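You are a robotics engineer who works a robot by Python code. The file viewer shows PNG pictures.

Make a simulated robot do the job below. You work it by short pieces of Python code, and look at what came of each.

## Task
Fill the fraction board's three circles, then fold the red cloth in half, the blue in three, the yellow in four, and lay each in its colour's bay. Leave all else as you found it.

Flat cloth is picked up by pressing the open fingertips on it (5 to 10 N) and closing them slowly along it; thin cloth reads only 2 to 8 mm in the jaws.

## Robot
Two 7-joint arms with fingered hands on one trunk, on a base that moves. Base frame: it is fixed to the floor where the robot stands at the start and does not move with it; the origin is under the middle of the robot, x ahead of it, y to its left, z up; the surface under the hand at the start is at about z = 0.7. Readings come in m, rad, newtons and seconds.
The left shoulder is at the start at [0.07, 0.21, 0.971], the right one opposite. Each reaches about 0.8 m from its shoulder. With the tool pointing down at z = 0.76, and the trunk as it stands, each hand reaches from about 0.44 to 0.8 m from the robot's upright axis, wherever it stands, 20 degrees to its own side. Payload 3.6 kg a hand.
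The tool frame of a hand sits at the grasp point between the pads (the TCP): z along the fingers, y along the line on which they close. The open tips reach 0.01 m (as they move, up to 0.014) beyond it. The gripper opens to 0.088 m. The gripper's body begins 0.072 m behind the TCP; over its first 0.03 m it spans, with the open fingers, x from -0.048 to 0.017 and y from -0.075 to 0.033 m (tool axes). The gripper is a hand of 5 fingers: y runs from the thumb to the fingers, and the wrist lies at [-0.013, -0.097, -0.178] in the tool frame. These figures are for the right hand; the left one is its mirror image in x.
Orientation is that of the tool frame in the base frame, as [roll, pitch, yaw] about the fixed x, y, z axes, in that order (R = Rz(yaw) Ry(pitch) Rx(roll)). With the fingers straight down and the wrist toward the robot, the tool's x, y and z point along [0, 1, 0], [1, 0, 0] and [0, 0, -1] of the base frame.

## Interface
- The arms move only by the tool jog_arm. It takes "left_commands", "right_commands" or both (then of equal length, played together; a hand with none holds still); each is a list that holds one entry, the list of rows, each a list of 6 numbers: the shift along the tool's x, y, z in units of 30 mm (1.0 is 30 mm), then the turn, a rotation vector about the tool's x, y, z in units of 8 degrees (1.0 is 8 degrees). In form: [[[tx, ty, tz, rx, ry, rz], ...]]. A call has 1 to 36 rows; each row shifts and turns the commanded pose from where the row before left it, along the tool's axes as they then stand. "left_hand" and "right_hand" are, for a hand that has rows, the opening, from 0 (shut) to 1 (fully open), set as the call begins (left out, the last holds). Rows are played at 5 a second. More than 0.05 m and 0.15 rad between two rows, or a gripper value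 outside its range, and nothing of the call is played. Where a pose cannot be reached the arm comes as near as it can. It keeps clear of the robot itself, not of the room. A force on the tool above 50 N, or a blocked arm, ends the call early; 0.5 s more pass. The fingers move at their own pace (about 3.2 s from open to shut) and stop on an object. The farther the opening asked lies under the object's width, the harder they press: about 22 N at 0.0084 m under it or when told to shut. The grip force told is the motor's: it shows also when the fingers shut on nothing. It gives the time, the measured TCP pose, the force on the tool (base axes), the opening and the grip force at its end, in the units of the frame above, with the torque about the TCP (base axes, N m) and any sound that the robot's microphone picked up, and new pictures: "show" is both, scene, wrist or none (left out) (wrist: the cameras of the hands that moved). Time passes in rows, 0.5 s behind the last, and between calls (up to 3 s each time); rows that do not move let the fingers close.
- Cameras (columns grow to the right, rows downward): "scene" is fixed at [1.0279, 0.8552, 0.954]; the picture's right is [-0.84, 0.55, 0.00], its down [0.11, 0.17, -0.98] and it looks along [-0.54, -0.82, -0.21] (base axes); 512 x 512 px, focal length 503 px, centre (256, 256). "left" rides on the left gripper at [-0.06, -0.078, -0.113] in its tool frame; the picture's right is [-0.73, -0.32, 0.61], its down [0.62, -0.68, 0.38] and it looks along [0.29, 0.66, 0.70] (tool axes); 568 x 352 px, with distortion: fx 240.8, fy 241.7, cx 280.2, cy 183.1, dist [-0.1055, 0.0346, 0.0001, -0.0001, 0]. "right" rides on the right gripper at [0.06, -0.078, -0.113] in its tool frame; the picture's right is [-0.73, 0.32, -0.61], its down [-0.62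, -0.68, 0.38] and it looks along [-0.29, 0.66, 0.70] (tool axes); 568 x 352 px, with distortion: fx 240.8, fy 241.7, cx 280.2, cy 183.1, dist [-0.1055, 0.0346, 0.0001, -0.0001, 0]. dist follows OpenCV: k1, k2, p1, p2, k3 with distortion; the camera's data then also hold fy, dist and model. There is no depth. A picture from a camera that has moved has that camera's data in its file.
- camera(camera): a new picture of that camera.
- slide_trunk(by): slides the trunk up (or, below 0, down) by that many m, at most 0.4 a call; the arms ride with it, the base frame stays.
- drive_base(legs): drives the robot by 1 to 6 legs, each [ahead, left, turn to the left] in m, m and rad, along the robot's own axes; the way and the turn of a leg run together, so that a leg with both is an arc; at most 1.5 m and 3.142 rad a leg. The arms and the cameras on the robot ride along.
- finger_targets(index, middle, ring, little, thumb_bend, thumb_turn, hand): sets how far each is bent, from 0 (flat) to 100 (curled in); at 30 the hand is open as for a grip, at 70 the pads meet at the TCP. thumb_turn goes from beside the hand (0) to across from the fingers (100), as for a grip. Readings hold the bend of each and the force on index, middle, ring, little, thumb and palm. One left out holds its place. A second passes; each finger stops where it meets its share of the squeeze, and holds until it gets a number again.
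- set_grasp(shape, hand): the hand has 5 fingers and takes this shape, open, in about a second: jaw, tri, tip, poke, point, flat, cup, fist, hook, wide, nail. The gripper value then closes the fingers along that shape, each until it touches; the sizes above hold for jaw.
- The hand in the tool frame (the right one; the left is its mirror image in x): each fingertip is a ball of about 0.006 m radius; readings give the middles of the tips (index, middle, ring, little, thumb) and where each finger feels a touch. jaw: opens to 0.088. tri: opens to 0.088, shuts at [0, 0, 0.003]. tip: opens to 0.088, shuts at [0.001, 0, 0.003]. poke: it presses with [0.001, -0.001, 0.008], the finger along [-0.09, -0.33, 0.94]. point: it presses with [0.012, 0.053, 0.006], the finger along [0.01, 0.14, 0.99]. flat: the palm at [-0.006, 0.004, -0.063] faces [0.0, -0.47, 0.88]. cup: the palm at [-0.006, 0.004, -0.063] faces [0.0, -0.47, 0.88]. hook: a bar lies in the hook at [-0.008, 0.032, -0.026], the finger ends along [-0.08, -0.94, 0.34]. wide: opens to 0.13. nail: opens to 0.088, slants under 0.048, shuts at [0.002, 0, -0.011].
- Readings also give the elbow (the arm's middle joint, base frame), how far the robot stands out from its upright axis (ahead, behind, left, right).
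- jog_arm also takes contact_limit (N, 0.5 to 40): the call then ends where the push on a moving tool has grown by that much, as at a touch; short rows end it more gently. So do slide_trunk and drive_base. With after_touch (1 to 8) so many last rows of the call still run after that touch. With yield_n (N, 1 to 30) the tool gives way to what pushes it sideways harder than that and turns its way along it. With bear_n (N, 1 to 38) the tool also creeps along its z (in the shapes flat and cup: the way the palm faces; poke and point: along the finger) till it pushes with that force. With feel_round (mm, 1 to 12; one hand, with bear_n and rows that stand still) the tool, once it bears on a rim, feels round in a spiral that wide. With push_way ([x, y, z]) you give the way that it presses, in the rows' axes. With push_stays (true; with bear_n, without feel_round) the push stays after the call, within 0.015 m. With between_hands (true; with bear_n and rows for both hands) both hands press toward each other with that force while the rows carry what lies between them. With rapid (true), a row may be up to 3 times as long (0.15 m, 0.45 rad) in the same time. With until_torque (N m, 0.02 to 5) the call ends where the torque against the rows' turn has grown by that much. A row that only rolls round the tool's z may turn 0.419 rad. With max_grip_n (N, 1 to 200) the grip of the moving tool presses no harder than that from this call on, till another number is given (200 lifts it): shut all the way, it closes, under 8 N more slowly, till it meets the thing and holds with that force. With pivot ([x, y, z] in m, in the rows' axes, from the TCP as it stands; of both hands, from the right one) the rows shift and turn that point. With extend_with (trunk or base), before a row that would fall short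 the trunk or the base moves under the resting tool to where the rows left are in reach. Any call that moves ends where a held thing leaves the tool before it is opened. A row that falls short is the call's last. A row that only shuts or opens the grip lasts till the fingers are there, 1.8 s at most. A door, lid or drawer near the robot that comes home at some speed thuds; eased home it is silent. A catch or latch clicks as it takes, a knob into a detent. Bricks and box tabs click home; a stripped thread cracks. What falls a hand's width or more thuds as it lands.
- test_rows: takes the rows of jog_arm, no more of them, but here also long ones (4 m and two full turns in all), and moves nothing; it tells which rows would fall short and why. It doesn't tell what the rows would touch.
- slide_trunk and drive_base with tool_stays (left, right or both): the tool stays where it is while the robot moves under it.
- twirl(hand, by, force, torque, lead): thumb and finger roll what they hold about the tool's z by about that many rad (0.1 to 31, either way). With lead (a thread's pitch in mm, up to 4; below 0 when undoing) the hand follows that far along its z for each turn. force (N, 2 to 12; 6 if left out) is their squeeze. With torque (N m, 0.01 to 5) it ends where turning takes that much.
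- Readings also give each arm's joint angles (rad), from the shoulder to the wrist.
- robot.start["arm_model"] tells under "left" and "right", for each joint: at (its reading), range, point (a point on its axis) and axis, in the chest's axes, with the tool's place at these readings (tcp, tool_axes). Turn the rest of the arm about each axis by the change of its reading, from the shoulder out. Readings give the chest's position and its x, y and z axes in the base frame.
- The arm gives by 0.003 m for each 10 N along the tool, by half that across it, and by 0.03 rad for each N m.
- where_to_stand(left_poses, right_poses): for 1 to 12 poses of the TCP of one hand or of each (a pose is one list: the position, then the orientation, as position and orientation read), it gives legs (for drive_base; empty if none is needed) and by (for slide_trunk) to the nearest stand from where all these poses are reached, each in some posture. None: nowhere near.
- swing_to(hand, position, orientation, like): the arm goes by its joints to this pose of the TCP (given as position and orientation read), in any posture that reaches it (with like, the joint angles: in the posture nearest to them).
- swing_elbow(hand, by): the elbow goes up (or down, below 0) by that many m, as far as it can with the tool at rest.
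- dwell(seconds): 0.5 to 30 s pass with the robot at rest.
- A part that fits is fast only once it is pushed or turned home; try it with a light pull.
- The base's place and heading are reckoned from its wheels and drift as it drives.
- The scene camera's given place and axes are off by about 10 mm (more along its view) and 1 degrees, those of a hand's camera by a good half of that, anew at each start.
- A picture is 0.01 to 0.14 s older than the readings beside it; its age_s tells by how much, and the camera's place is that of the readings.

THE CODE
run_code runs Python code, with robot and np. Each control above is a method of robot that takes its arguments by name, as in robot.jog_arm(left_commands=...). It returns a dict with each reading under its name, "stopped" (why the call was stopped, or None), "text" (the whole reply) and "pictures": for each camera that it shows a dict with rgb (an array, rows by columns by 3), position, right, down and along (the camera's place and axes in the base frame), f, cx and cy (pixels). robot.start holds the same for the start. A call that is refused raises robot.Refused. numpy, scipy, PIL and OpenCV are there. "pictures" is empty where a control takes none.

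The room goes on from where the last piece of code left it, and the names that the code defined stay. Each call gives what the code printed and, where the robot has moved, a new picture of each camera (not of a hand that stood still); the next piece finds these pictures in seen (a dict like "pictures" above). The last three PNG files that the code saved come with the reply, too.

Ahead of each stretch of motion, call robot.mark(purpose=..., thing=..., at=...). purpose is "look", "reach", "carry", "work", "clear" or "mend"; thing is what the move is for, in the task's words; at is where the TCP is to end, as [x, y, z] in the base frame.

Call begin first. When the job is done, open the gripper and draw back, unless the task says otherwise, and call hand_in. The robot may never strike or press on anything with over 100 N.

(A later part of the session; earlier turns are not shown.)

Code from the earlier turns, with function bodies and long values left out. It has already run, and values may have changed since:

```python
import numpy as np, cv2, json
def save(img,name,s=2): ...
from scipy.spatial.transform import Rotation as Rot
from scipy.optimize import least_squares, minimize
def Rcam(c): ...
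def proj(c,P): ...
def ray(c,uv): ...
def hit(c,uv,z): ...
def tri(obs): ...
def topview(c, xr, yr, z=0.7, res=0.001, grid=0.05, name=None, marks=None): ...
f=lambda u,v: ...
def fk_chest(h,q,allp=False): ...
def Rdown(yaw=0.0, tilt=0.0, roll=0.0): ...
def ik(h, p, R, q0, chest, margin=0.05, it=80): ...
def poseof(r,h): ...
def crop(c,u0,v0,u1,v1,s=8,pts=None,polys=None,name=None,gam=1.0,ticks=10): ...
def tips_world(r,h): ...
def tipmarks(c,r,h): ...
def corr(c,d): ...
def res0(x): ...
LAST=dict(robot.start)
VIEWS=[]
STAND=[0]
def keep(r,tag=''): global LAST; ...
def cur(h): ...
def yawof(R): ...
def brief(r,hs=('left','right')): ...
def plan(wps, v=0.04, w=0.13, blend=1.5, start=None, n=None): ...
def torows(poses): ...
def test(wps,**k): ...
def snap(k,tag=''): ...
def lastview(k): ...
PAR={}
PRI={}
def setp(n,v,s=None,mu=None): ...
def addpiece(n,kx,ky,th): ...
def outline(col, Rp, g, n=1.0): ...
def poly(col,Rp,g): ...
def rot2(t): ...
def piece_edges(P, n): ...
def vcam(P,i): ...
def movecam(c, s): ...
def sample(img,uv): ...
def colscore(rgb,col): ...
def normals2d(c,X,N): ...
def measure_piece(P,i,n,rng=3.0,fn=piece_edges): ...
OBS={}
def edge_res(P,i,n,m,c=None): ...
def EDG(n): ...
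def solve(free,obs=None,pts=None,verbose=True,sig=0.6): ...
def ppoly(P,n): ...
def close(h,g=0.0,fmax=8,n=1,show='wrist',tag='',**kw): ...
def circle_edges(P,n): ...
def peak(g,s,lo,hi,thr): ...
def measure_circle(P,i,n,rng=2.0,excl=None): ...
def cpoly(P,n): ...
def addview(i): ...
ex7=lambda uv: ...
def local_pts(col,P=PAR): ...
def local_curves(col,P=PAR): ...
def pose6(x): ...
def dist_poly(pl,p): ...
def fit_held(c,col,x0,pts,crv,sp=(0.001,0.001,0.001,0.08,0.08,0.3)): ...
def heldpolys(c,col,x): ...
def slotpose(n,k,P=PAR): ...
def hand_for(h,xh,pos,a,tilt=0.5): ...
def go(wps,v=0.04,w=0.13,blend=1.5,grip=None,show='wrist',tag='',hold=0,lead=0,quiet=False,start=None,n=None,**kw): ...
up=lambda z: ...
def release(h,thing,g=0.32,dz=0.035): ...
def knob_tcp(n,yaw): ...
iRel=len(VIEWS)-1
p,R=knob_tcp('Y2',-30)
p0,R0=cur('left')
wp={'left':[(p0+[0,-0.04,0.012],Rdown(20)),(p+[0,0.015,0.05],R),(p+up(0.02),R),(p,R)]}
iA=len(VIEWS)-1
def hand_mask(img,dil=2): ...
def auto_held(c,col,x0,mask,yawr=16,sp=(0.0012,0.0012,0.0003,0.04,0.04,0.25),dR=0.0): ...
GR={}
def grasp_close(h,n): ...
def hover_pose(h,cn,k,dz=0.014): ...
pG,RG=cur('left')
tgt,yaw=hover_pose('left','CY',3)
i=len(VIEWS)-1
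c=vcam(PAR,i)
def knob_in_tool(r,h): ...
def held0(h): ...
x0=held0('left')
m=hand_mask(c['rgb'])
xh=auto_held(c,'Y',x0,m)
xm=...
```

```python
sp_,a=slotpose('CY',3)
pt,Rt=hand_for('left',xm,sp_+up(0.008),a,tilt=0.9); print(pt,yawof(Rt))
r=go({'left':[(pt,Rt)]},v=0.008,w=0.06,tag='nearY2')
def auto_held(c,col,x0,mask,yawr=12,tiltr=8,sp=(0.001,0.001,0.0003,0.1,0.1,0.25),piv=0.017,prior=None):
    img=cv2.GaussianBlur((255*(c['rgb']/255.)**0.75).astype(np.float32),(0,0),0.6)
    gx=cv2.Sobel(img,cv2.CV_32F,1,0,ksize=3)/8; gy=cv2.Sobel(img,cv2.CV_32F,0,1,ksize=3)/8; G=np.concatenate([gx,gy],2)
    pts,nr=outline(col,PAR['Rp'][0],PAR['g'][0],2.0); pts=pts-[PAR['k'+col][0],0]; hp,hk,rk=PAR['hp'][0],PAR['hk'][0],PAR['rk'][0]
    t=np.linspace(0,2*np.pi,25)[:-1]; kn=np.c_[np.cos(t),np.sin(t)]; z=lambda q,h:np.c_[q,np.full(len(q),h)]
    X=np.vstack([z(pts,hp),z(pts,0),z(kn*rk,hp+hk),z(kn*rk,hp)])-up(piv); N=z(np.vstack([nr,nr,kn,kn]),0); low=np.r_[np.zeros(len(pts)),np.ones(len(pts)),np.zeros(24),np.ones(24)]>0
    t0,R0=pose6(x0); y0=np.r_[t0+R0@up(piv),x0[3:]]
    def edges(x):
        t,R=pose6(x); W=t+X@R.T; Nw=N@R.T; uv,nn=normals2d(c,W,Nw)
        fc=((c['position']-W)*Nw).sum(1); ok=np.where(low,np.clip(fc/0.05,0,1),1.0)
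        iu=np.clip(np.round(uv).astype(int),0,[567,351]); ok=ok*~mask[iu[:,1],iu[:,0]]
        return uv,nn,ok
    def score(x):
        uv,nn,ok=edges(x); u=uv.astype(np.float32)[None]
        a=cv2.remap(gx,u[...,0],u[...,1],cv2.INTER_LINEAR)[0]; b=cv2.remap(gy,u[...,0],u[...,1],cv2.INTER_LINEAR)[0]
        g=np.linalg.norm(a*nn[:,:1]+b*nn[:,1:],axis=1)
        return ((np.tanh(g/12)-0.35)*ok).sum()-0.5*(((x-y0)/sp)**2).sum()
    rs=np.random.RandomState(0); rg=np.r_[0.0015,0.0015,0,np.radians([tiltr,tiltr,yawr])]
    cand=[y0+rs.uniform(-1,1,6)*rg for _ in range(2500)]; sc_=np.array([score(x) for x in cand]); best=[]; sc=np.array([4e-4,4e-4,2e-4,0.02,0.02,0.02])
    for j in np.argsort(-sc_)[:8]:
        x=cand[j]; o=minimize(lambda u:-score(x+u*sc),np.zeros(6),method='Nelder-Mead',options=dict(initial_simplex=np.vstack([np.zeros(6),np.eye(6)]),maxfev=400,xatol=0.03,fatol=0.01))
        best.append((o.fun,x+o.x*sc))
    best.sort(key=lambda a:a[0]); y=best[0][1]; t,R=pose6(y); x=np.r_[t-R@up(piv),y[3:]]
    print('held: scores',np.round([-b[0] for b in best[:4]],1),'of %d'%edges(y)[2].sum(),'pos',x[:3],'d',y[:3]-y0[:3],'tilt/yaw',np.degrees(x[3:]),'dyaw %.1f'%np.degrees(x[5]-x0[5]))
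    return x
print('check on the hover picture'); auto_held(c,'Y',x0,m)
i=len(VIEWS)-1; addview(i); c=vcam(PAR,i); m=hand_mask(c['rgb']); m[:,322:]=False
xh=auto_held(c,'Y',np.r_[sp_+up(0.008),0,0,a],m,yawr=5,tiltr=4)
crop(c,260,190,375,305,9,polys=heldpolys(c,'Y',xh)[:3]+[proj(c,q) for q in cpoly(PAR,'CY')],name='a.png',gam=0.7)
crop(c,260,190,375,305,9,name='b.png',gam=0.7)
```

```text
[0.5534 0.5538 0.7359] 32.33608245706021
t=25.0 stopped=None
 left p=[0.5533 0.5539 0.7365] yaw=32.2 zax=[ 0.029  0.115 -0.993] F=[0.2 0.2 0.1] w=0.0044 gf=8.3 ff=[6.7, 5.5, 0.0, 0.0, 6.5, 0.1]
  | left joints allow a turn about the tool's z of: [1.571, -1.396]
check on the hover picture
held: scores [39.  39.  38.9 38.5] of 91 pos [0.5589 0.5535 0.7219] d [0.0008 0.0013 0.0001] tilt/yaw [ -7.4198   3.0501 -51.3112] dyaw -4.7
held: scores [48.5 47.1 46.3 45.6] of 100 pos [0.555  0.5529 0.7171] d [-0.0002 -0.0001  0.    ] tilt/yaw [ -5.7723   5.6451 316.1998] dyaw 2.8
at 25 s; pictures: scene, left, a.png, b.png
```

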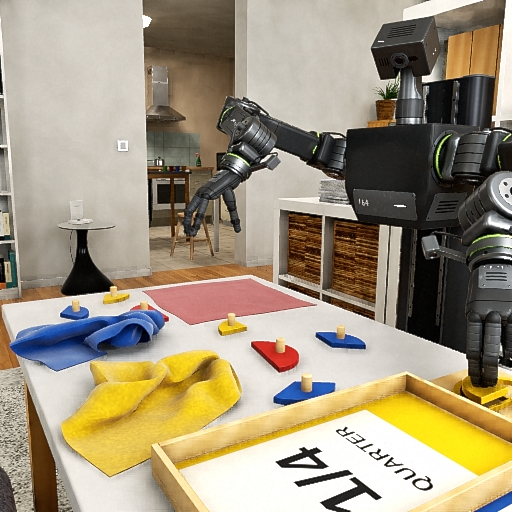

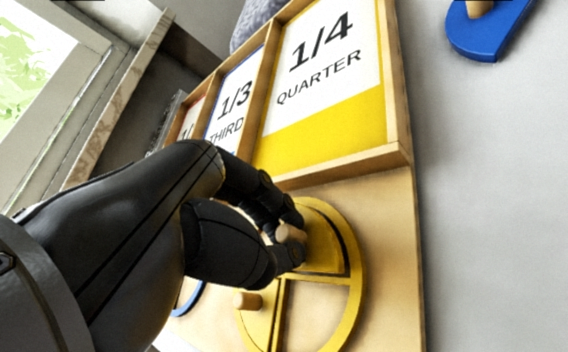

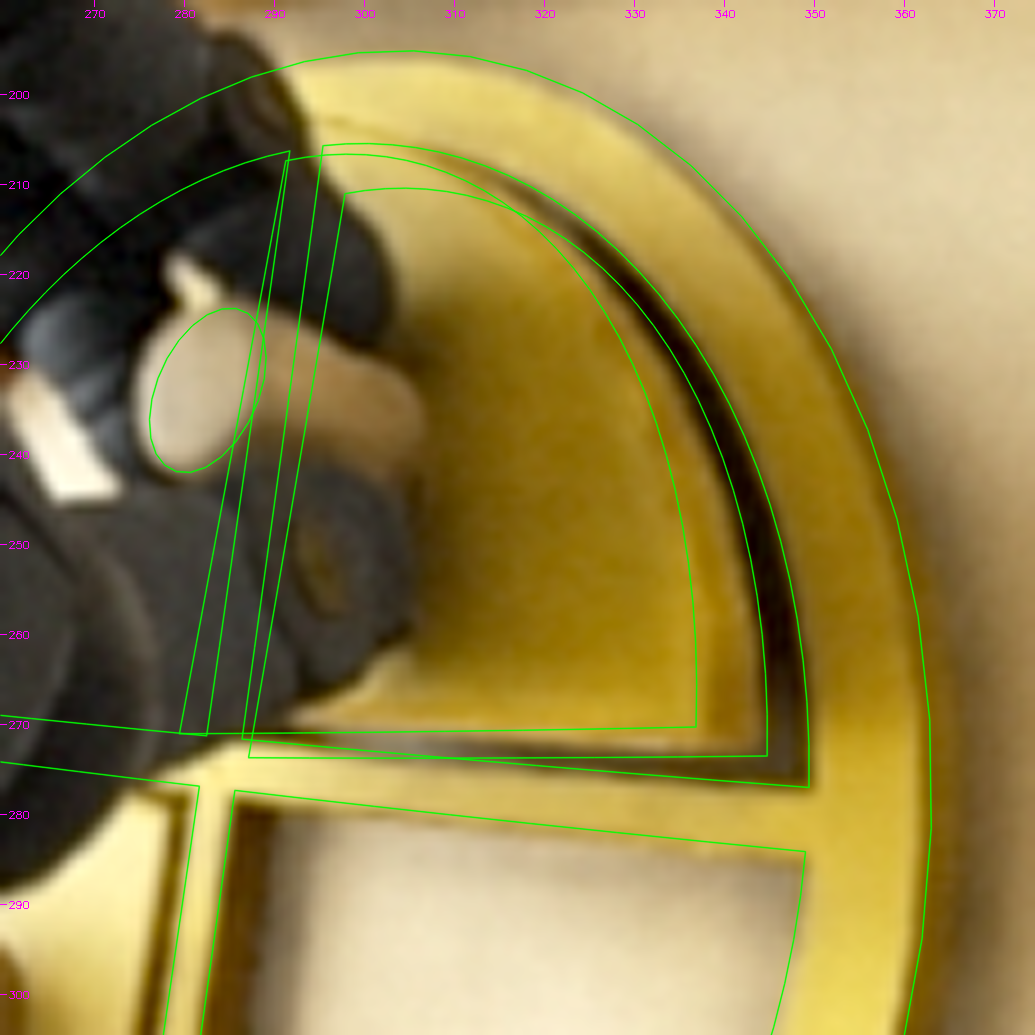

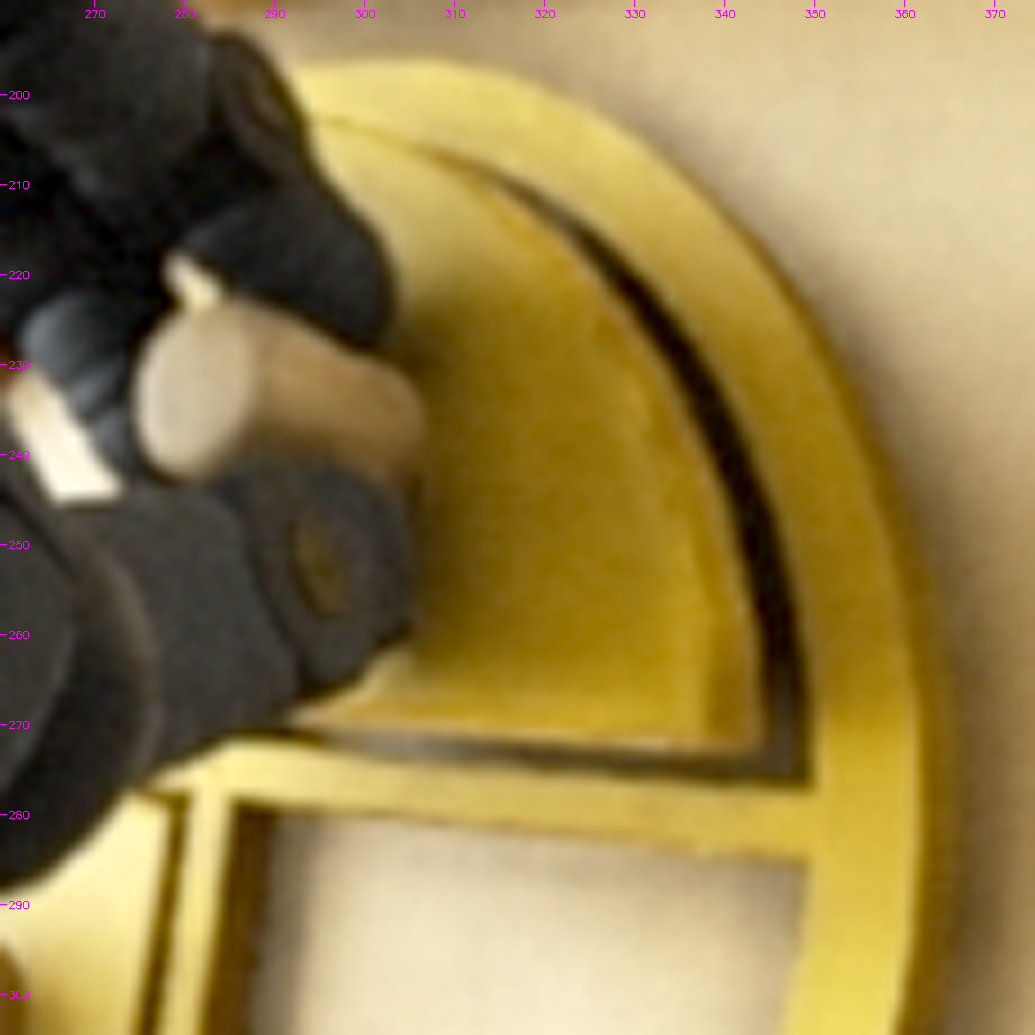

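```python
p,R=cur('left'); Rn=Rot.from_euler('z',-1.2,degrees=True).as_matrix()@R
r=go({'left':[(p+[0,0,-0.002],Rn),(p+[0,0,-0.009],Rn)]},v=0.004,w=0.05,blend=1.0,contact_limit=4,tag='inY2')
i=len(VIEWS)-1; addview(i); c=vcam(PAR,i)
crop(c,240,180,375,320,8,name='b.png',gam=0.7)
crop(snap('scene'),430,350,512,430,10,name='a.png')
```

```text
t=26.3 stopped=None
 left p=[0.5529 0.5535 0.7277] yaw=31.2 zax=[ 0.03   0.111 -0.993] F=[0.8 0.9 1.1] w=0.0044 gf=8.0 ff=[6.8, 5.5, 0.1, 0.0, 7.4, 0.0]
  | left joints allow a turn about the tool's z of: [1.396, -1.396]
at 26 s; pictures: scene, left, b.png, a.png
```

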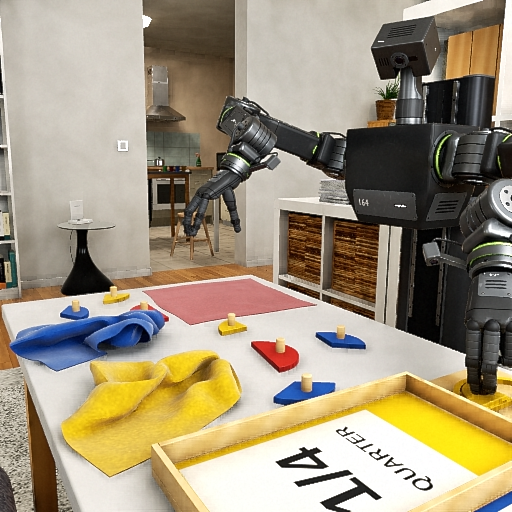

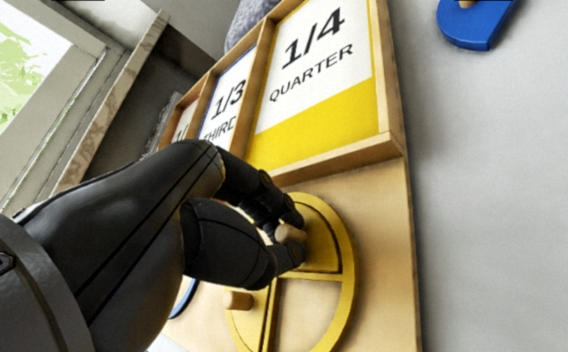

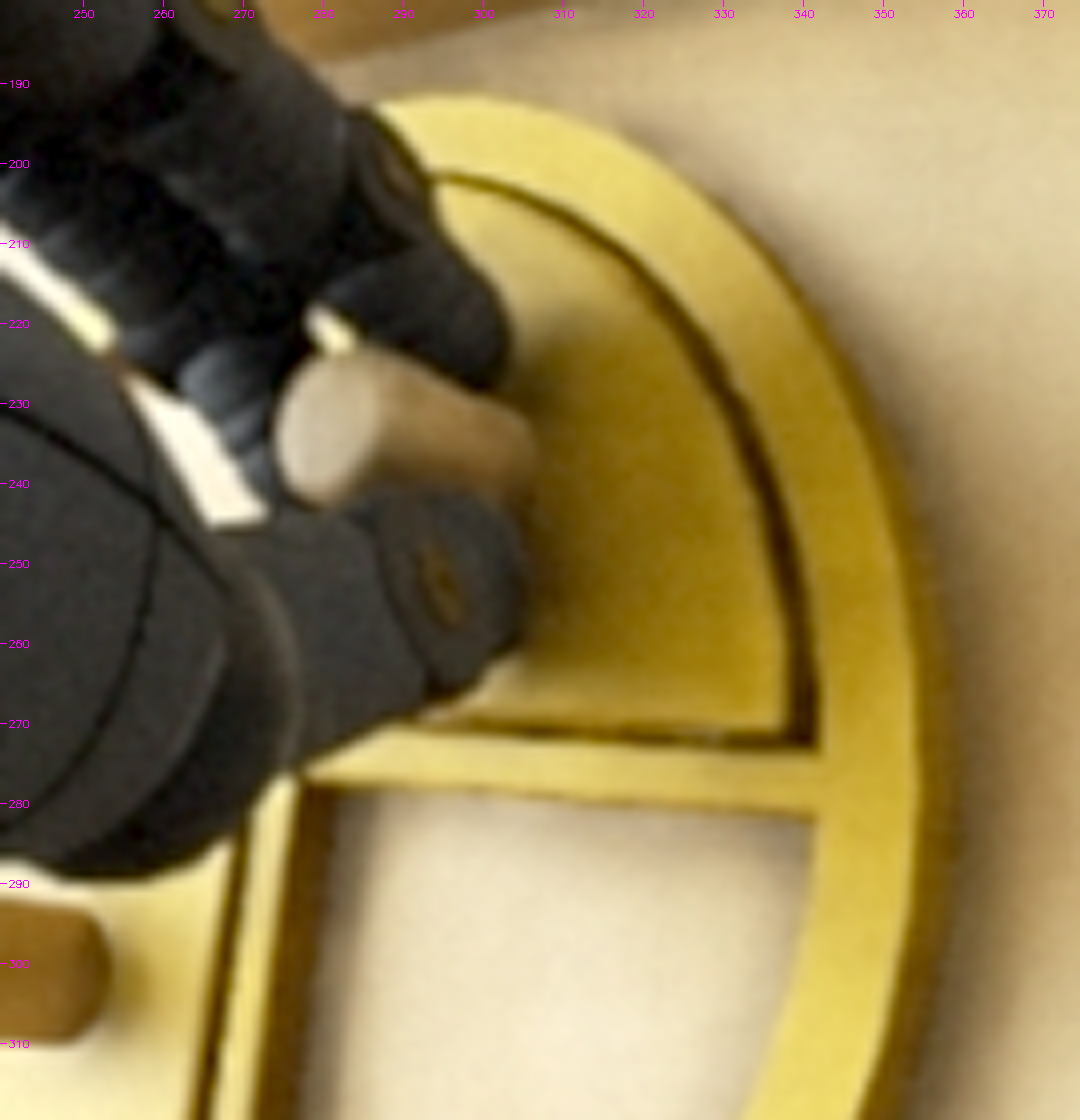

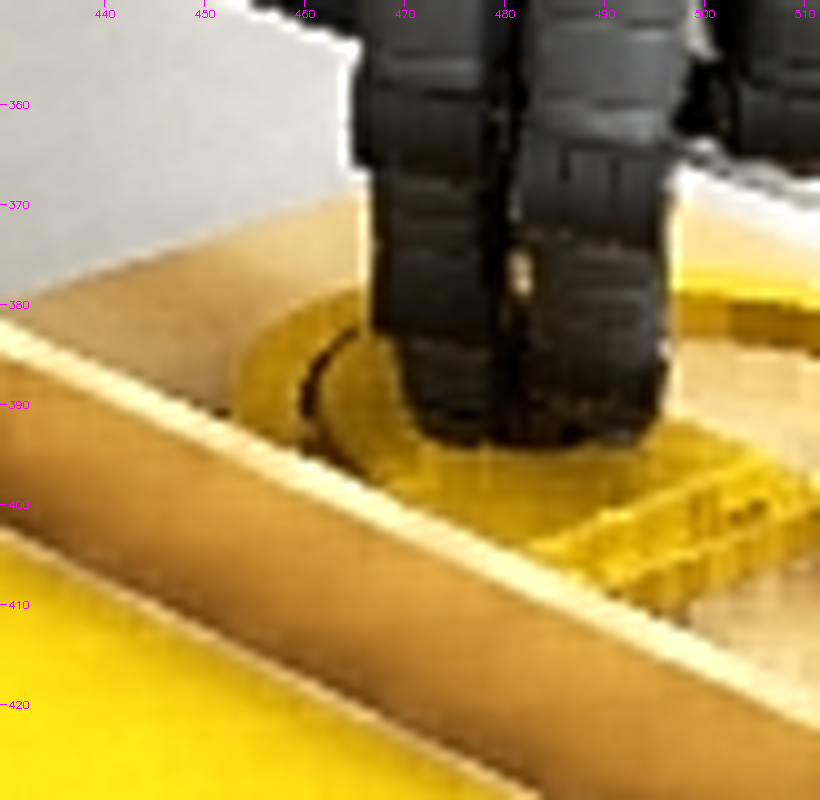

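```python
r=release('left','second yellow quarter piece'); iRel=len(VIEWS)-1; addview(iRel)
crop(vcam(PAR,iRel),230,170,400,340,5,name='a.png')
p,R=knob_tcp('Y3',-35); p0,R0=cur('left')
robot.mark(purpose='reach',thing='third yellow quarter piece',at=list(p))
wp={'left':[(p0+[0.005,-0.04,0.012],Rdown(22)),(p+[0,0.015,0.05],R),(p+up(0.02),R),(p,R)]}
rt=test(wp,v=[0.04,0.045,0.025,0.014]); assert 'every row is in reach' in rt['text']
r=go(wp,v=[0.04,0.045,0.025,0.014],tag='atY3')
i=len(VIEWS)-1; addview(i); c=vcam(PAR,i)
crop(c,220,150,400,330,6,tipmarks(c,LAST,'left'),polys=[proj(c,q) for q in ppoly(PAR,'Y3')],name='b.png')
```

```text
14 rows: every row is in reach
left fingertips at the last pose, as now bent (base frame): [[0.667, 0.174, 0.717], [0.675, 0.186, 0.716], [0.662, 0.213, 0.766], [0.666, 0.221, 0.772], [0.638, 0.204, 0.717]]
t=32.6 stopped=None
 left p=[0.6548 0.1917 0.7204] yaw=-35.0 zax=[-0.001  0.005 -1.   ] F=[0.7 0.  0.6] w=0.0266 gf=0.0 ff=[0.0, 0.0, 0.0, 0.0, 0.0, 0.0]
  | left joints allow a turn about the tool's z of: [0.873, -2.094]
at 33 s; pictures: scene, left, a.png, b.png
```

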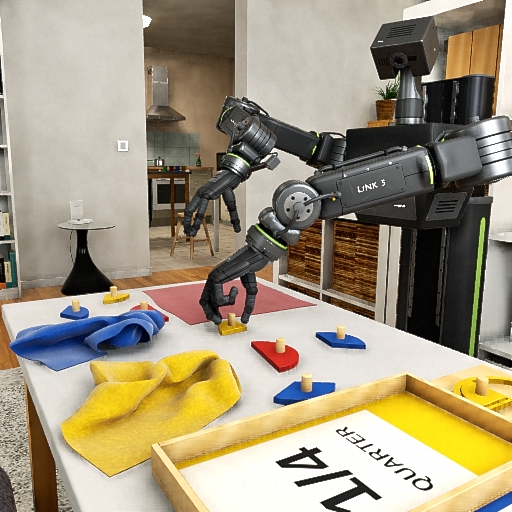

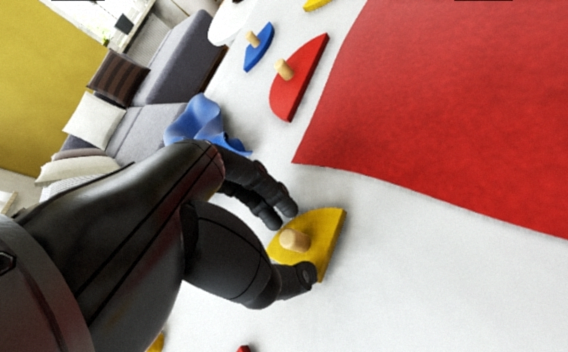

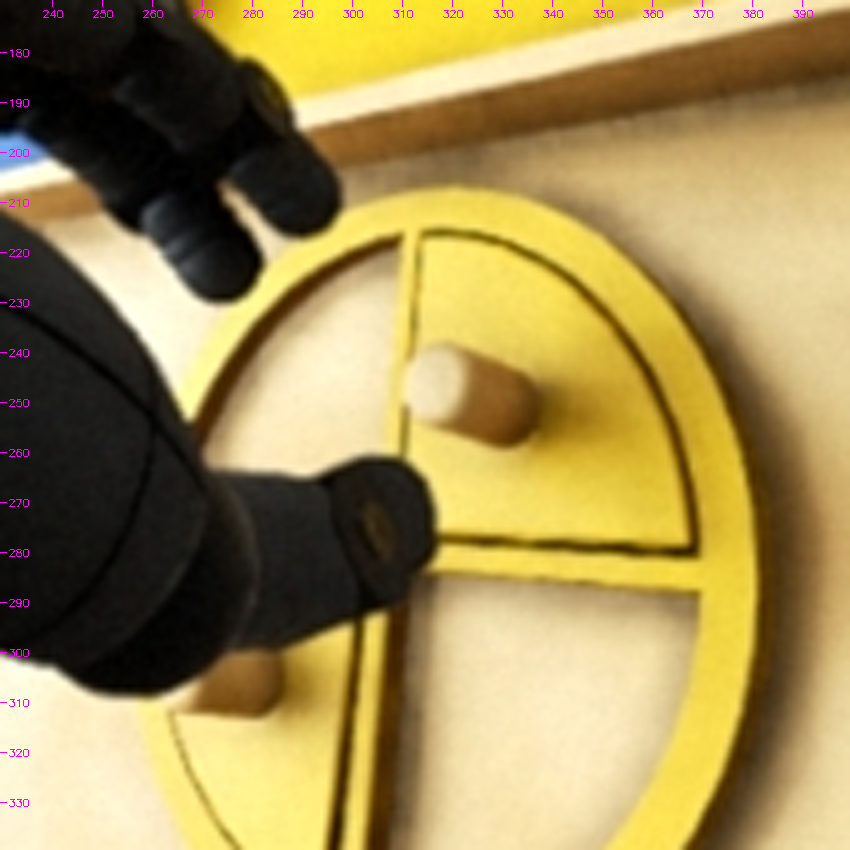

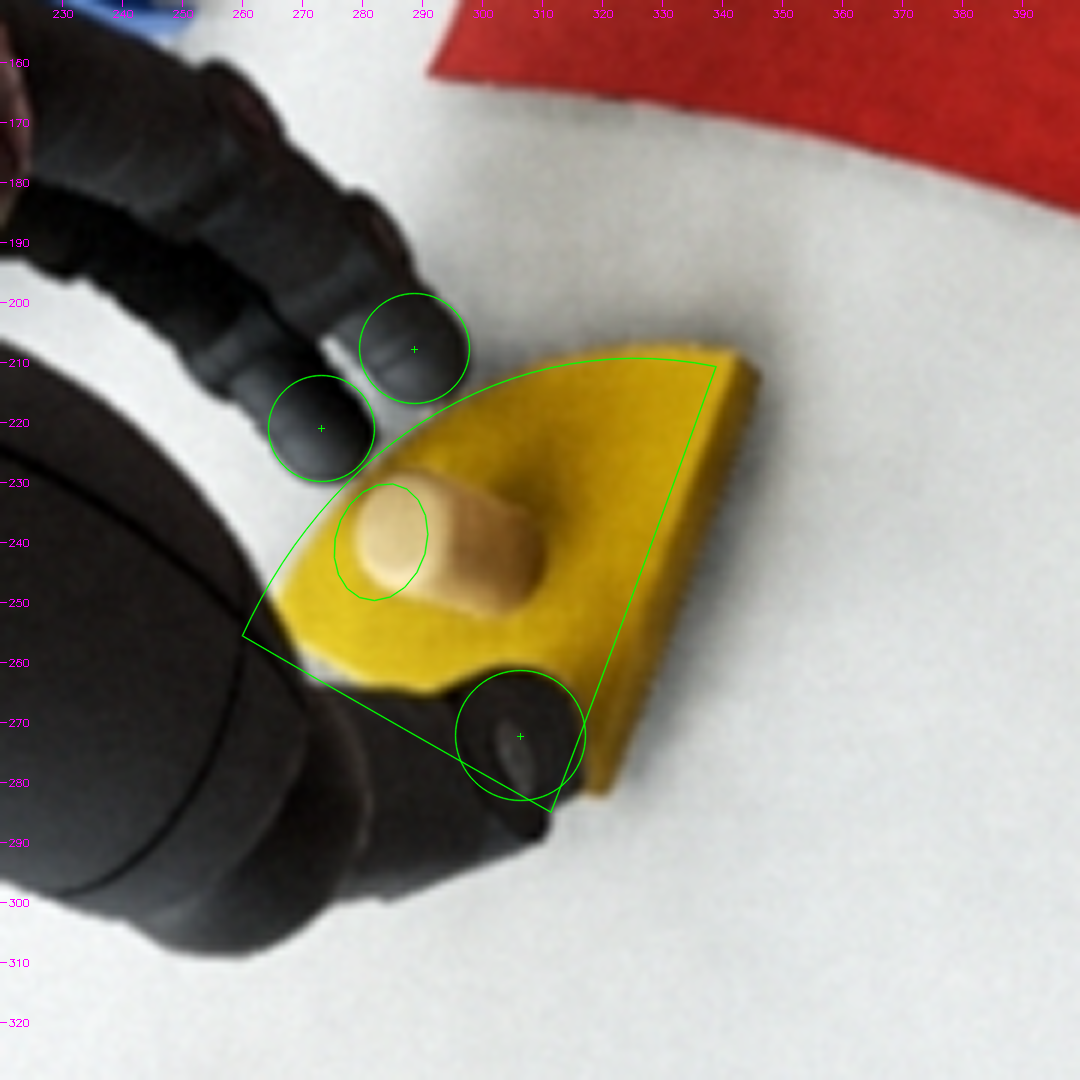

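```python
def local_fit(n,i,rngs=(5,3,2)):
    addview(i); old=PAR[n].copy(); opr=PRI[n]; PRI[n]=(old.copy(),np.array([0.005,0.005,0.05]))
    for rng in rngs:
        m=measure_piece(PAR,i,n,rng); solve([n],obs={(i,n):m},pts=[],verbose=False)
    print(n,'local fit',PAR[n],'moved',PAR[n]-old,len(m),'rms %.2f'%np.sqrt(np.mean(edge_res(PAR,i,n,m)**2))); PRI[n]=opr
def told_tcp(i):
    # tool pose implied by the camera's told pose in view i
    v=VIEWS[i]; h=v['cam']; c=v['c']; p,R=poseof(v['r'],h)
    return np.asarray(c['position'])-R@np.array([0.06 if h=='right' else -0.06,-0.078,-0.113]),R
def grasp_close(h,n,i,fmax=8):
    p,R=cur(h); s=PAR.get('st%d'%VIEWS[i]['stand']); 
    k=w2t(np.r_[PAR[n][:2],0.717]); d=R.T@(k-p); d=np.array([d[0],d[1]+0.0006,0]); print('knob off by',d)
    rows=[[float(a) for a in np.r_[d/0.03,0,0,0]]] if np.linalg.norm(d)>0.001 else []
    r=keep(robot.jog_arm(**{h+'_commands':[rows+[[0.]*6]*(8 if rows else 1)],h+'_hand':0.0},max_grip_n=fmax,show='wrist'),'grip'+n); brief(r,[h]); p,R=cur(h)
    GR[h]=dict(n=n,dz=p[2]-PAR['zt'][0],rel=PAR[n][2]-stth()-np.radians(yawof(R)),mask=hand_mask(VIEWS[-1]['c']['rgb']))
def stth():
    s=PAR.get('st%d'%STAND[0]); return 0.0 if s is None else s[2]
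def w2t(X):
    s=PAR.get('st%d'%STAND[0]); X=np.asarray(X,float)
    if s is None: return X
    c0=np.array([0.6,0.5,0]); return (X-c0-[s[0],s[1],0])@Rot.from_euler('z',s[2]).as_matrix()+c0
def t2w(X):
    s=PAR.get('st%d'%STAND[0]); X=np.asarray(X,float)
    if s is None: return X
    c0=np.array([0.6,0.5,0]); return (X-c0)@Rot.from_euler('z',s[2]).as_matrix().T+c0+[s[0],s[1],0]
iA=len(VIEWS)-1; local_fit('Y3',iA); print(told_tcp(iA)[0],cur('left')[0])
c=vcam(PAR,iA); crop(c,250,190,360,295,8,polys=[proj(c,q) for q in ppoly(PAR,'Y3')],name='a.png')
grasp_close('left','Y3',iA); pG,RG=cur('left')
tgt,yaw=hover_pose('left','CY',0); print(tgt,yaw)
robot.mark(purpose='carry',thing='third yellow quarter piece',at=list(tgt-up(0.014)))
wp={'left':[(pG+up(0.055),RG),(tgt+[0,-0.025,0.032],Rdown(yaw-3)),(tgt,Rdown(yaw))]}
rt=test(wp,v=[0.02,0.04,0.015]); assert 'every row is in reach' in rt['text']
r=go(wp,v=[0.02,0.04,0.015],hold=1,tag='hoverY3')
i=len(VIEWS)-1; addview(i); c=vcam(PAR,i); m=hand_mask(c['rgb']); m[:,322:]=False
xh=auto_held(c,'Y',held0('left'),m)
crop(c,250,180,380,320,8,polys=heldpolys(c,'Y',xh)[:3]+[proj(c,q) for q in cpoly(PAR,'CY')],name='c.png',gam=0.7)
crop(c,250,180,380,320,8,name='b.png',gam=0.7)
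```

```text
Y3 local fit [ 0.6523  0.1904 -0.7477] moved [-0.0019 -0.0022 -0.0063] 32 rms 0.51
[0.6544 0.1921 0.7197] [0.6548 0.1917 0.7204]
knob off by [-0.0025 -0.0006  0.    ]
t=34.6 stopped=None
 left p=[0.6533 0.1904 0.7203] yaw=-35.0 zax=[-0.001  0.005 -1.   ] F=[0.8 0.3 0.2] w=0.0011 gf=5.5 ff=[3.2, 5.1, 0.1, 0.1, 6.5, 0.1]
  | left joints allow a turn about the tool's z of: [0.873, -2.094]
[0.5583 0.5967 0.7423] 51.20561876633889
19 rows: every row is in reach
left fingertips at the last pose, as now bent (base frame): [[0.569, 0.597, 0.739], [0.556, 0.607, 0.738], [0.539, 0.605, 0.794], [0.53, 0.61, 0.799], [0.553, 0.59, 0.739]]
t=38.9 stopped=None
 left p=[0.5583 0.5968 0.7413] yaw=50.9 zax=[ 0.005 -0.002 -1.   ] F=[-0.2  0.1 -0.3] w=0.0022 gf=7.8 ff=[5.0, 6.2, 0.1, 0.1, 8.6, 0.0]
  | left joints allow a turn about the tool's z of: [1.222, -1.047]
held: scores [36.  34.3 34.  33.8] of 80 pos [0.5604 0.5976 0.7219] d [ 0.0013  0.0018 -0.0001] tilt/yaw [-6.3435 -3.0735 43.296 ] dyaw 0.2
at 39 s; pictures: scene, left, a.png, c.png, b.png
```

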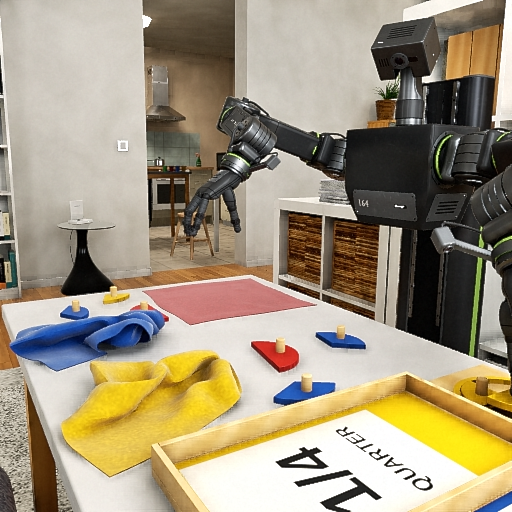

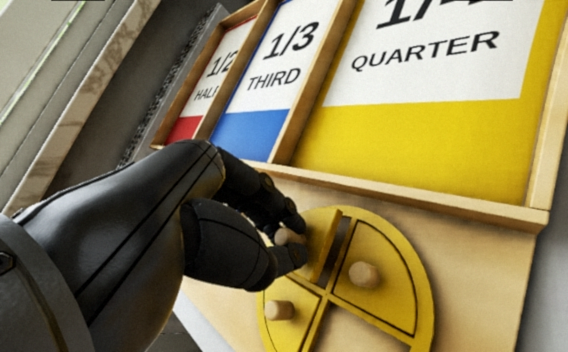

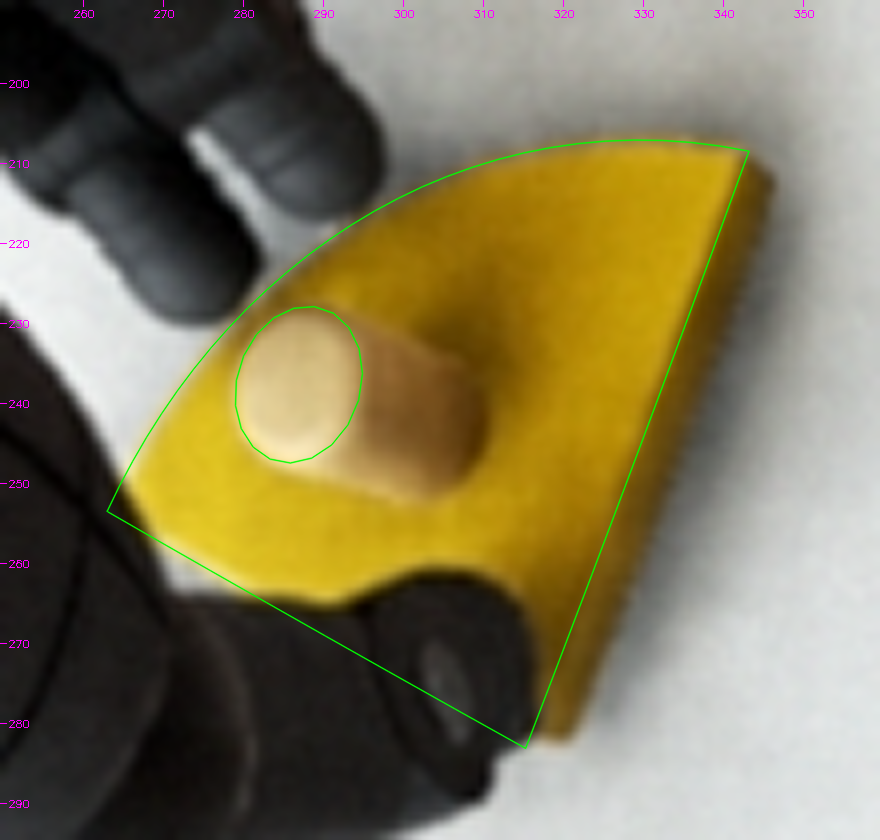

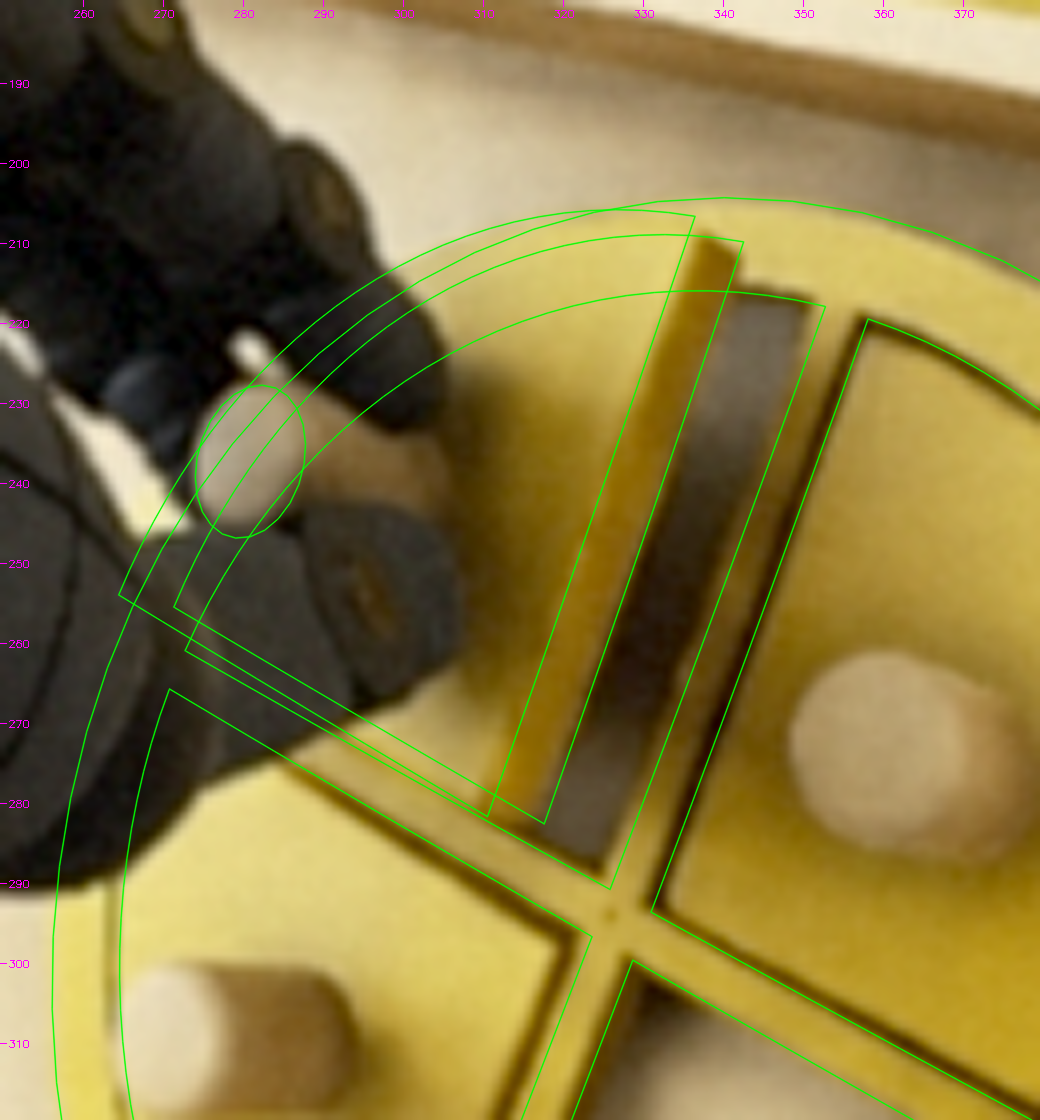

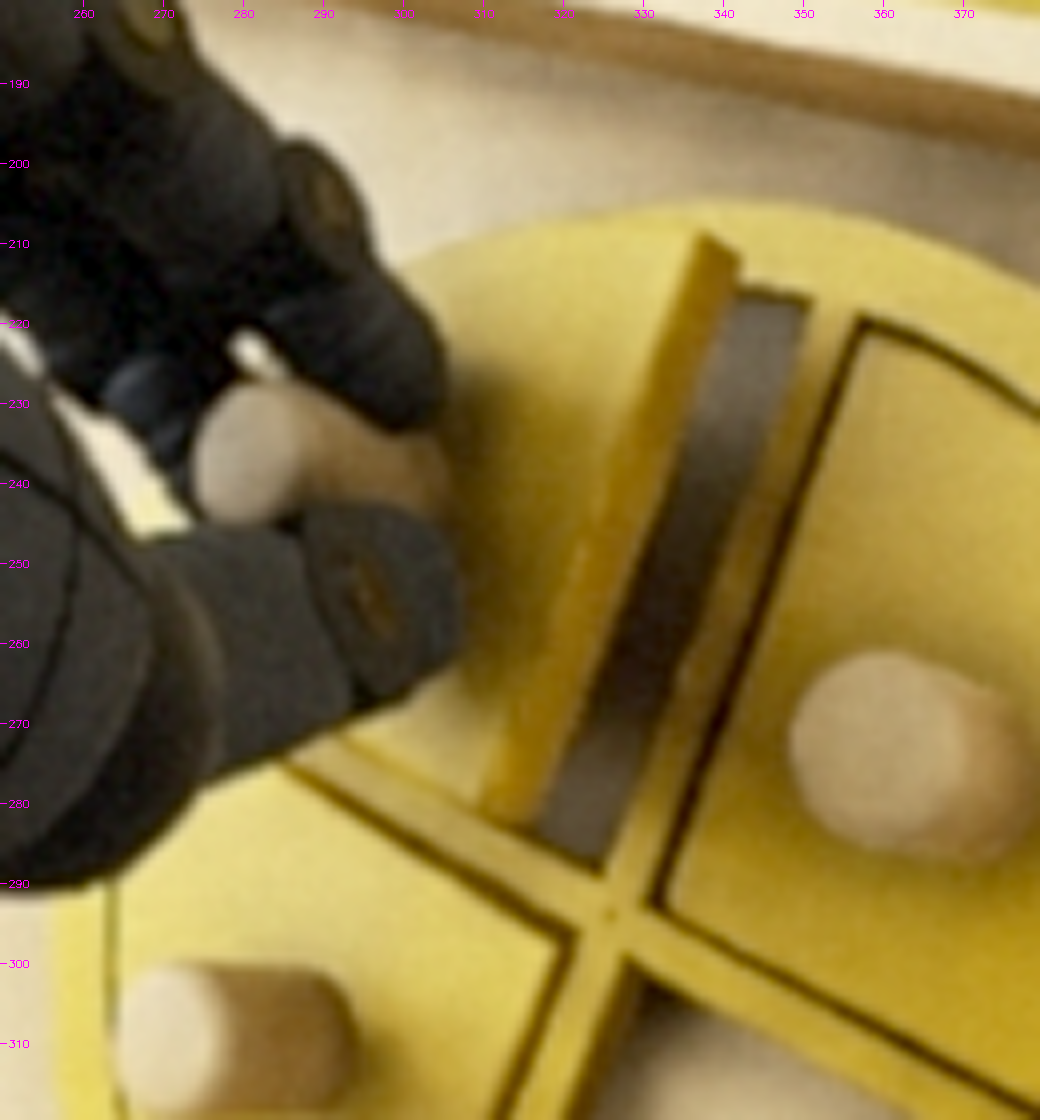

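```python
xm=fit_held(c,'Y',held0('left'),{'Mt':(337.3,208.3),'Mb':(342.7,211.7),'At':(309.5,281),'Ab':(316,282.6),'K':(280.5,237.0)},{'top':[(292,272.3)]},sp=(0.0015,0.0015,0.0003,0.1,0.1,0.3))
zr=PAR['zt'][0]+PAR['hb'][0]+PAR['hr'][0]
cc=hit(c,(325.8,294),zr); print(cc,PAR['CY'])
sp_,a=slotpose('CY',0); sp_[:2]+=cc[:2]-PAR['CY'][:2]
xa=xm.copy()
pt,Rt=hand_for('left',xa,sp_+up(0.008),a,tilt=0.9); print(pt,yawof(Rt))
r=go({'left':[(pt,Rt)]},v=0.008,w=0.06,tag='nearY3')
i=len(VIEWS)-1; addview(i); c=vcam(PAR,i)
crop(c,260,190,375,305,9,polys=heldpolys(c,'Y',np.r_[sp_+up(0.008),0,0,a])[:3]+[proj(c,q) for q in cpoly(PAR,'CY')],name='a.png',gam=0.7)
crop(c,260,190,375,305,9,name='b.png',gam=0.7)
```

```text
pos [0.5597 0.5988 0.7219] tilt/yaw deg [-2.98   -0.8184 43.0237] sd [0.0003 0.0004 0.0003] [1.5068 1.0575 0.8162] res [ 1.   0.7 -0.  -0.5 -0.1 -0.  -0.4 -0.3 -0.6 -0.4 -0.3  1.7 -0.4  0.6  1.1 -0.5  1.1]
[0.5368 0.5773 0.7139] [ 0.5366  0.5762 -0.0286]
[0.5571 0.5946 0.7363] 51.25200337017409
t=40.0 stopped=None
 left p=[0.5571 0.5951 0.7367] yaw=51.5 zax=[-0.01   0.043 -0.999] F=[0.7 0.2 0.1] w=0.0022 gf=7.8 ff=[4.9, 6.2, 0.0, 0.0, 8.6, 0.0]
  | left joints allow a turn about the tool's z of: [1.396, -1.047]
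at 40 s; pictures: scene, left, a.png, b.png
```

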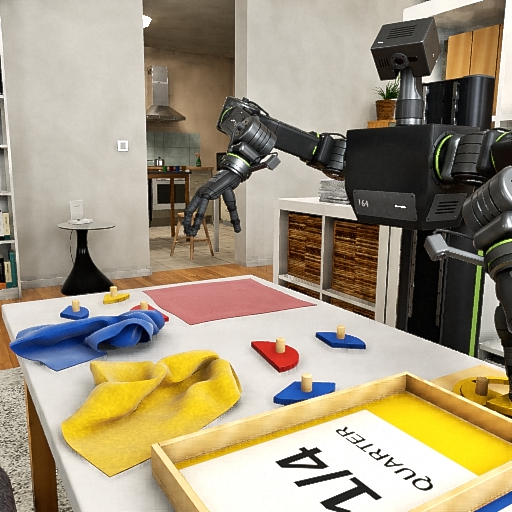

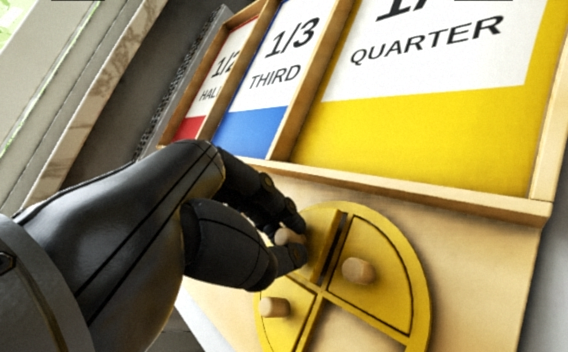

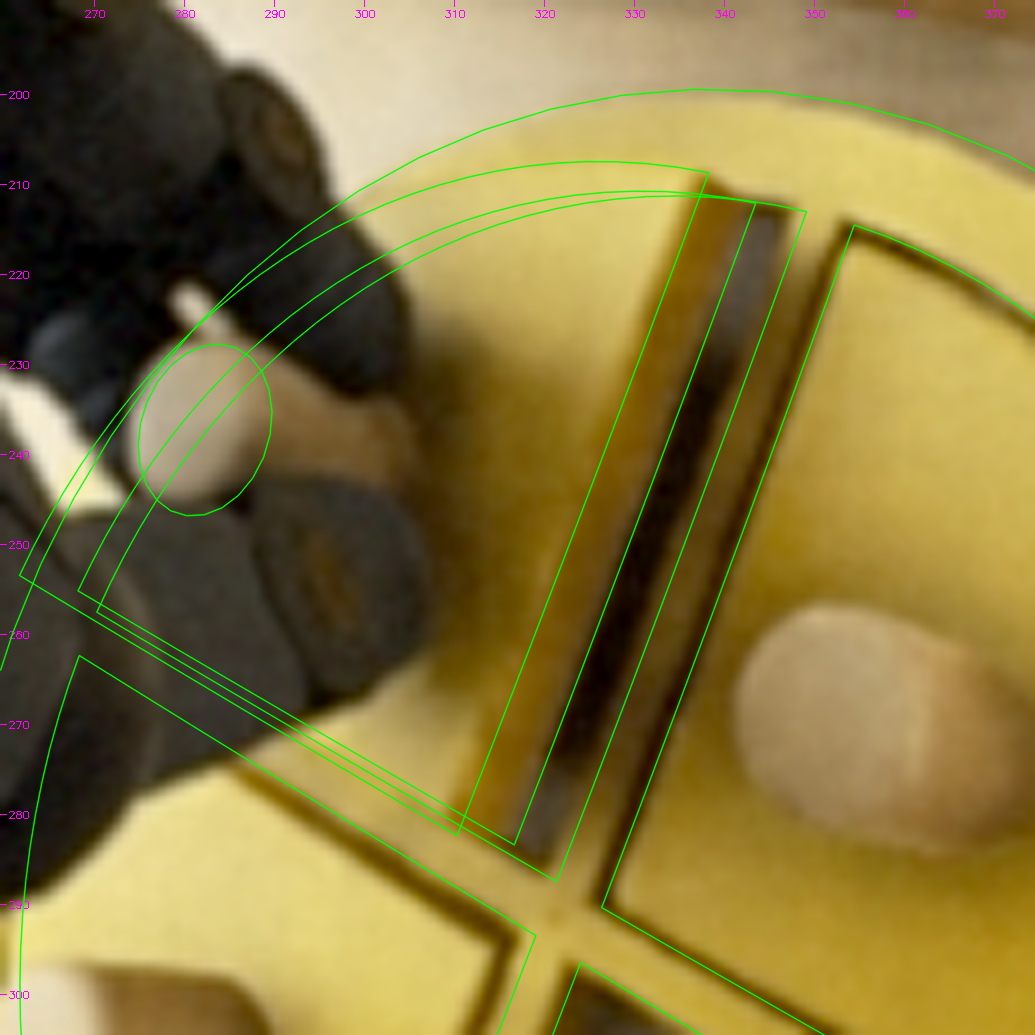

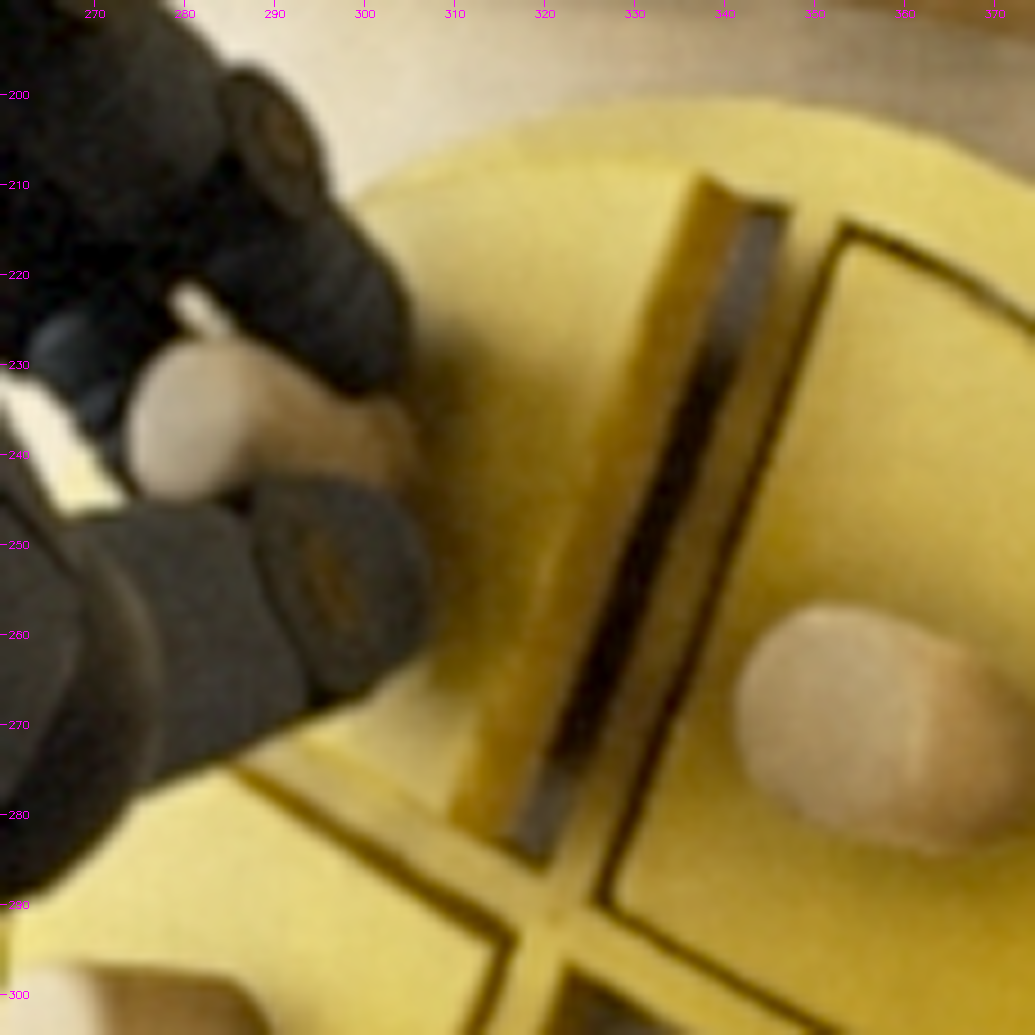

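```python
p,R=cur('left')
r=go({'left':[(p+[0,0,-0.0088],R)]},v=0.004,w=0.05,blend=1.0,contact_limit=4,tag='inY3')
i=len(VIEWS)-1; addview(i); c=vcam(PAR,i)
crop(c,240,180,375,320,8,name='b.png',gam=0.7)
if r['stopped'] is None and abs(r['left_ft_force'][2])<2.5:
    r=release('left','third yellow quarter piece',dz=0.04); iRel=len(VIEWS)-1; addview(iRel)
    crop(vcam(PAR,iRel),250,180,450,352,5,name='a.png')
```

```text
t=41.2 stopped=None
 left p=[0.5572 0.5953 0.728 ] yaw=51.5 zax=[-0.011  0.047 -0.999] F=[ 0.3 -0.1  0.1] w=0.0022 gf=8.4 ff=[4.9, 6.1, 0.0, 0.0, 8.7, 0.0]
  | left joints allow a turn about the tool's z of: [1.396, -1.047]
at 44 s; pictures: scene, left, b.png, a.png
```

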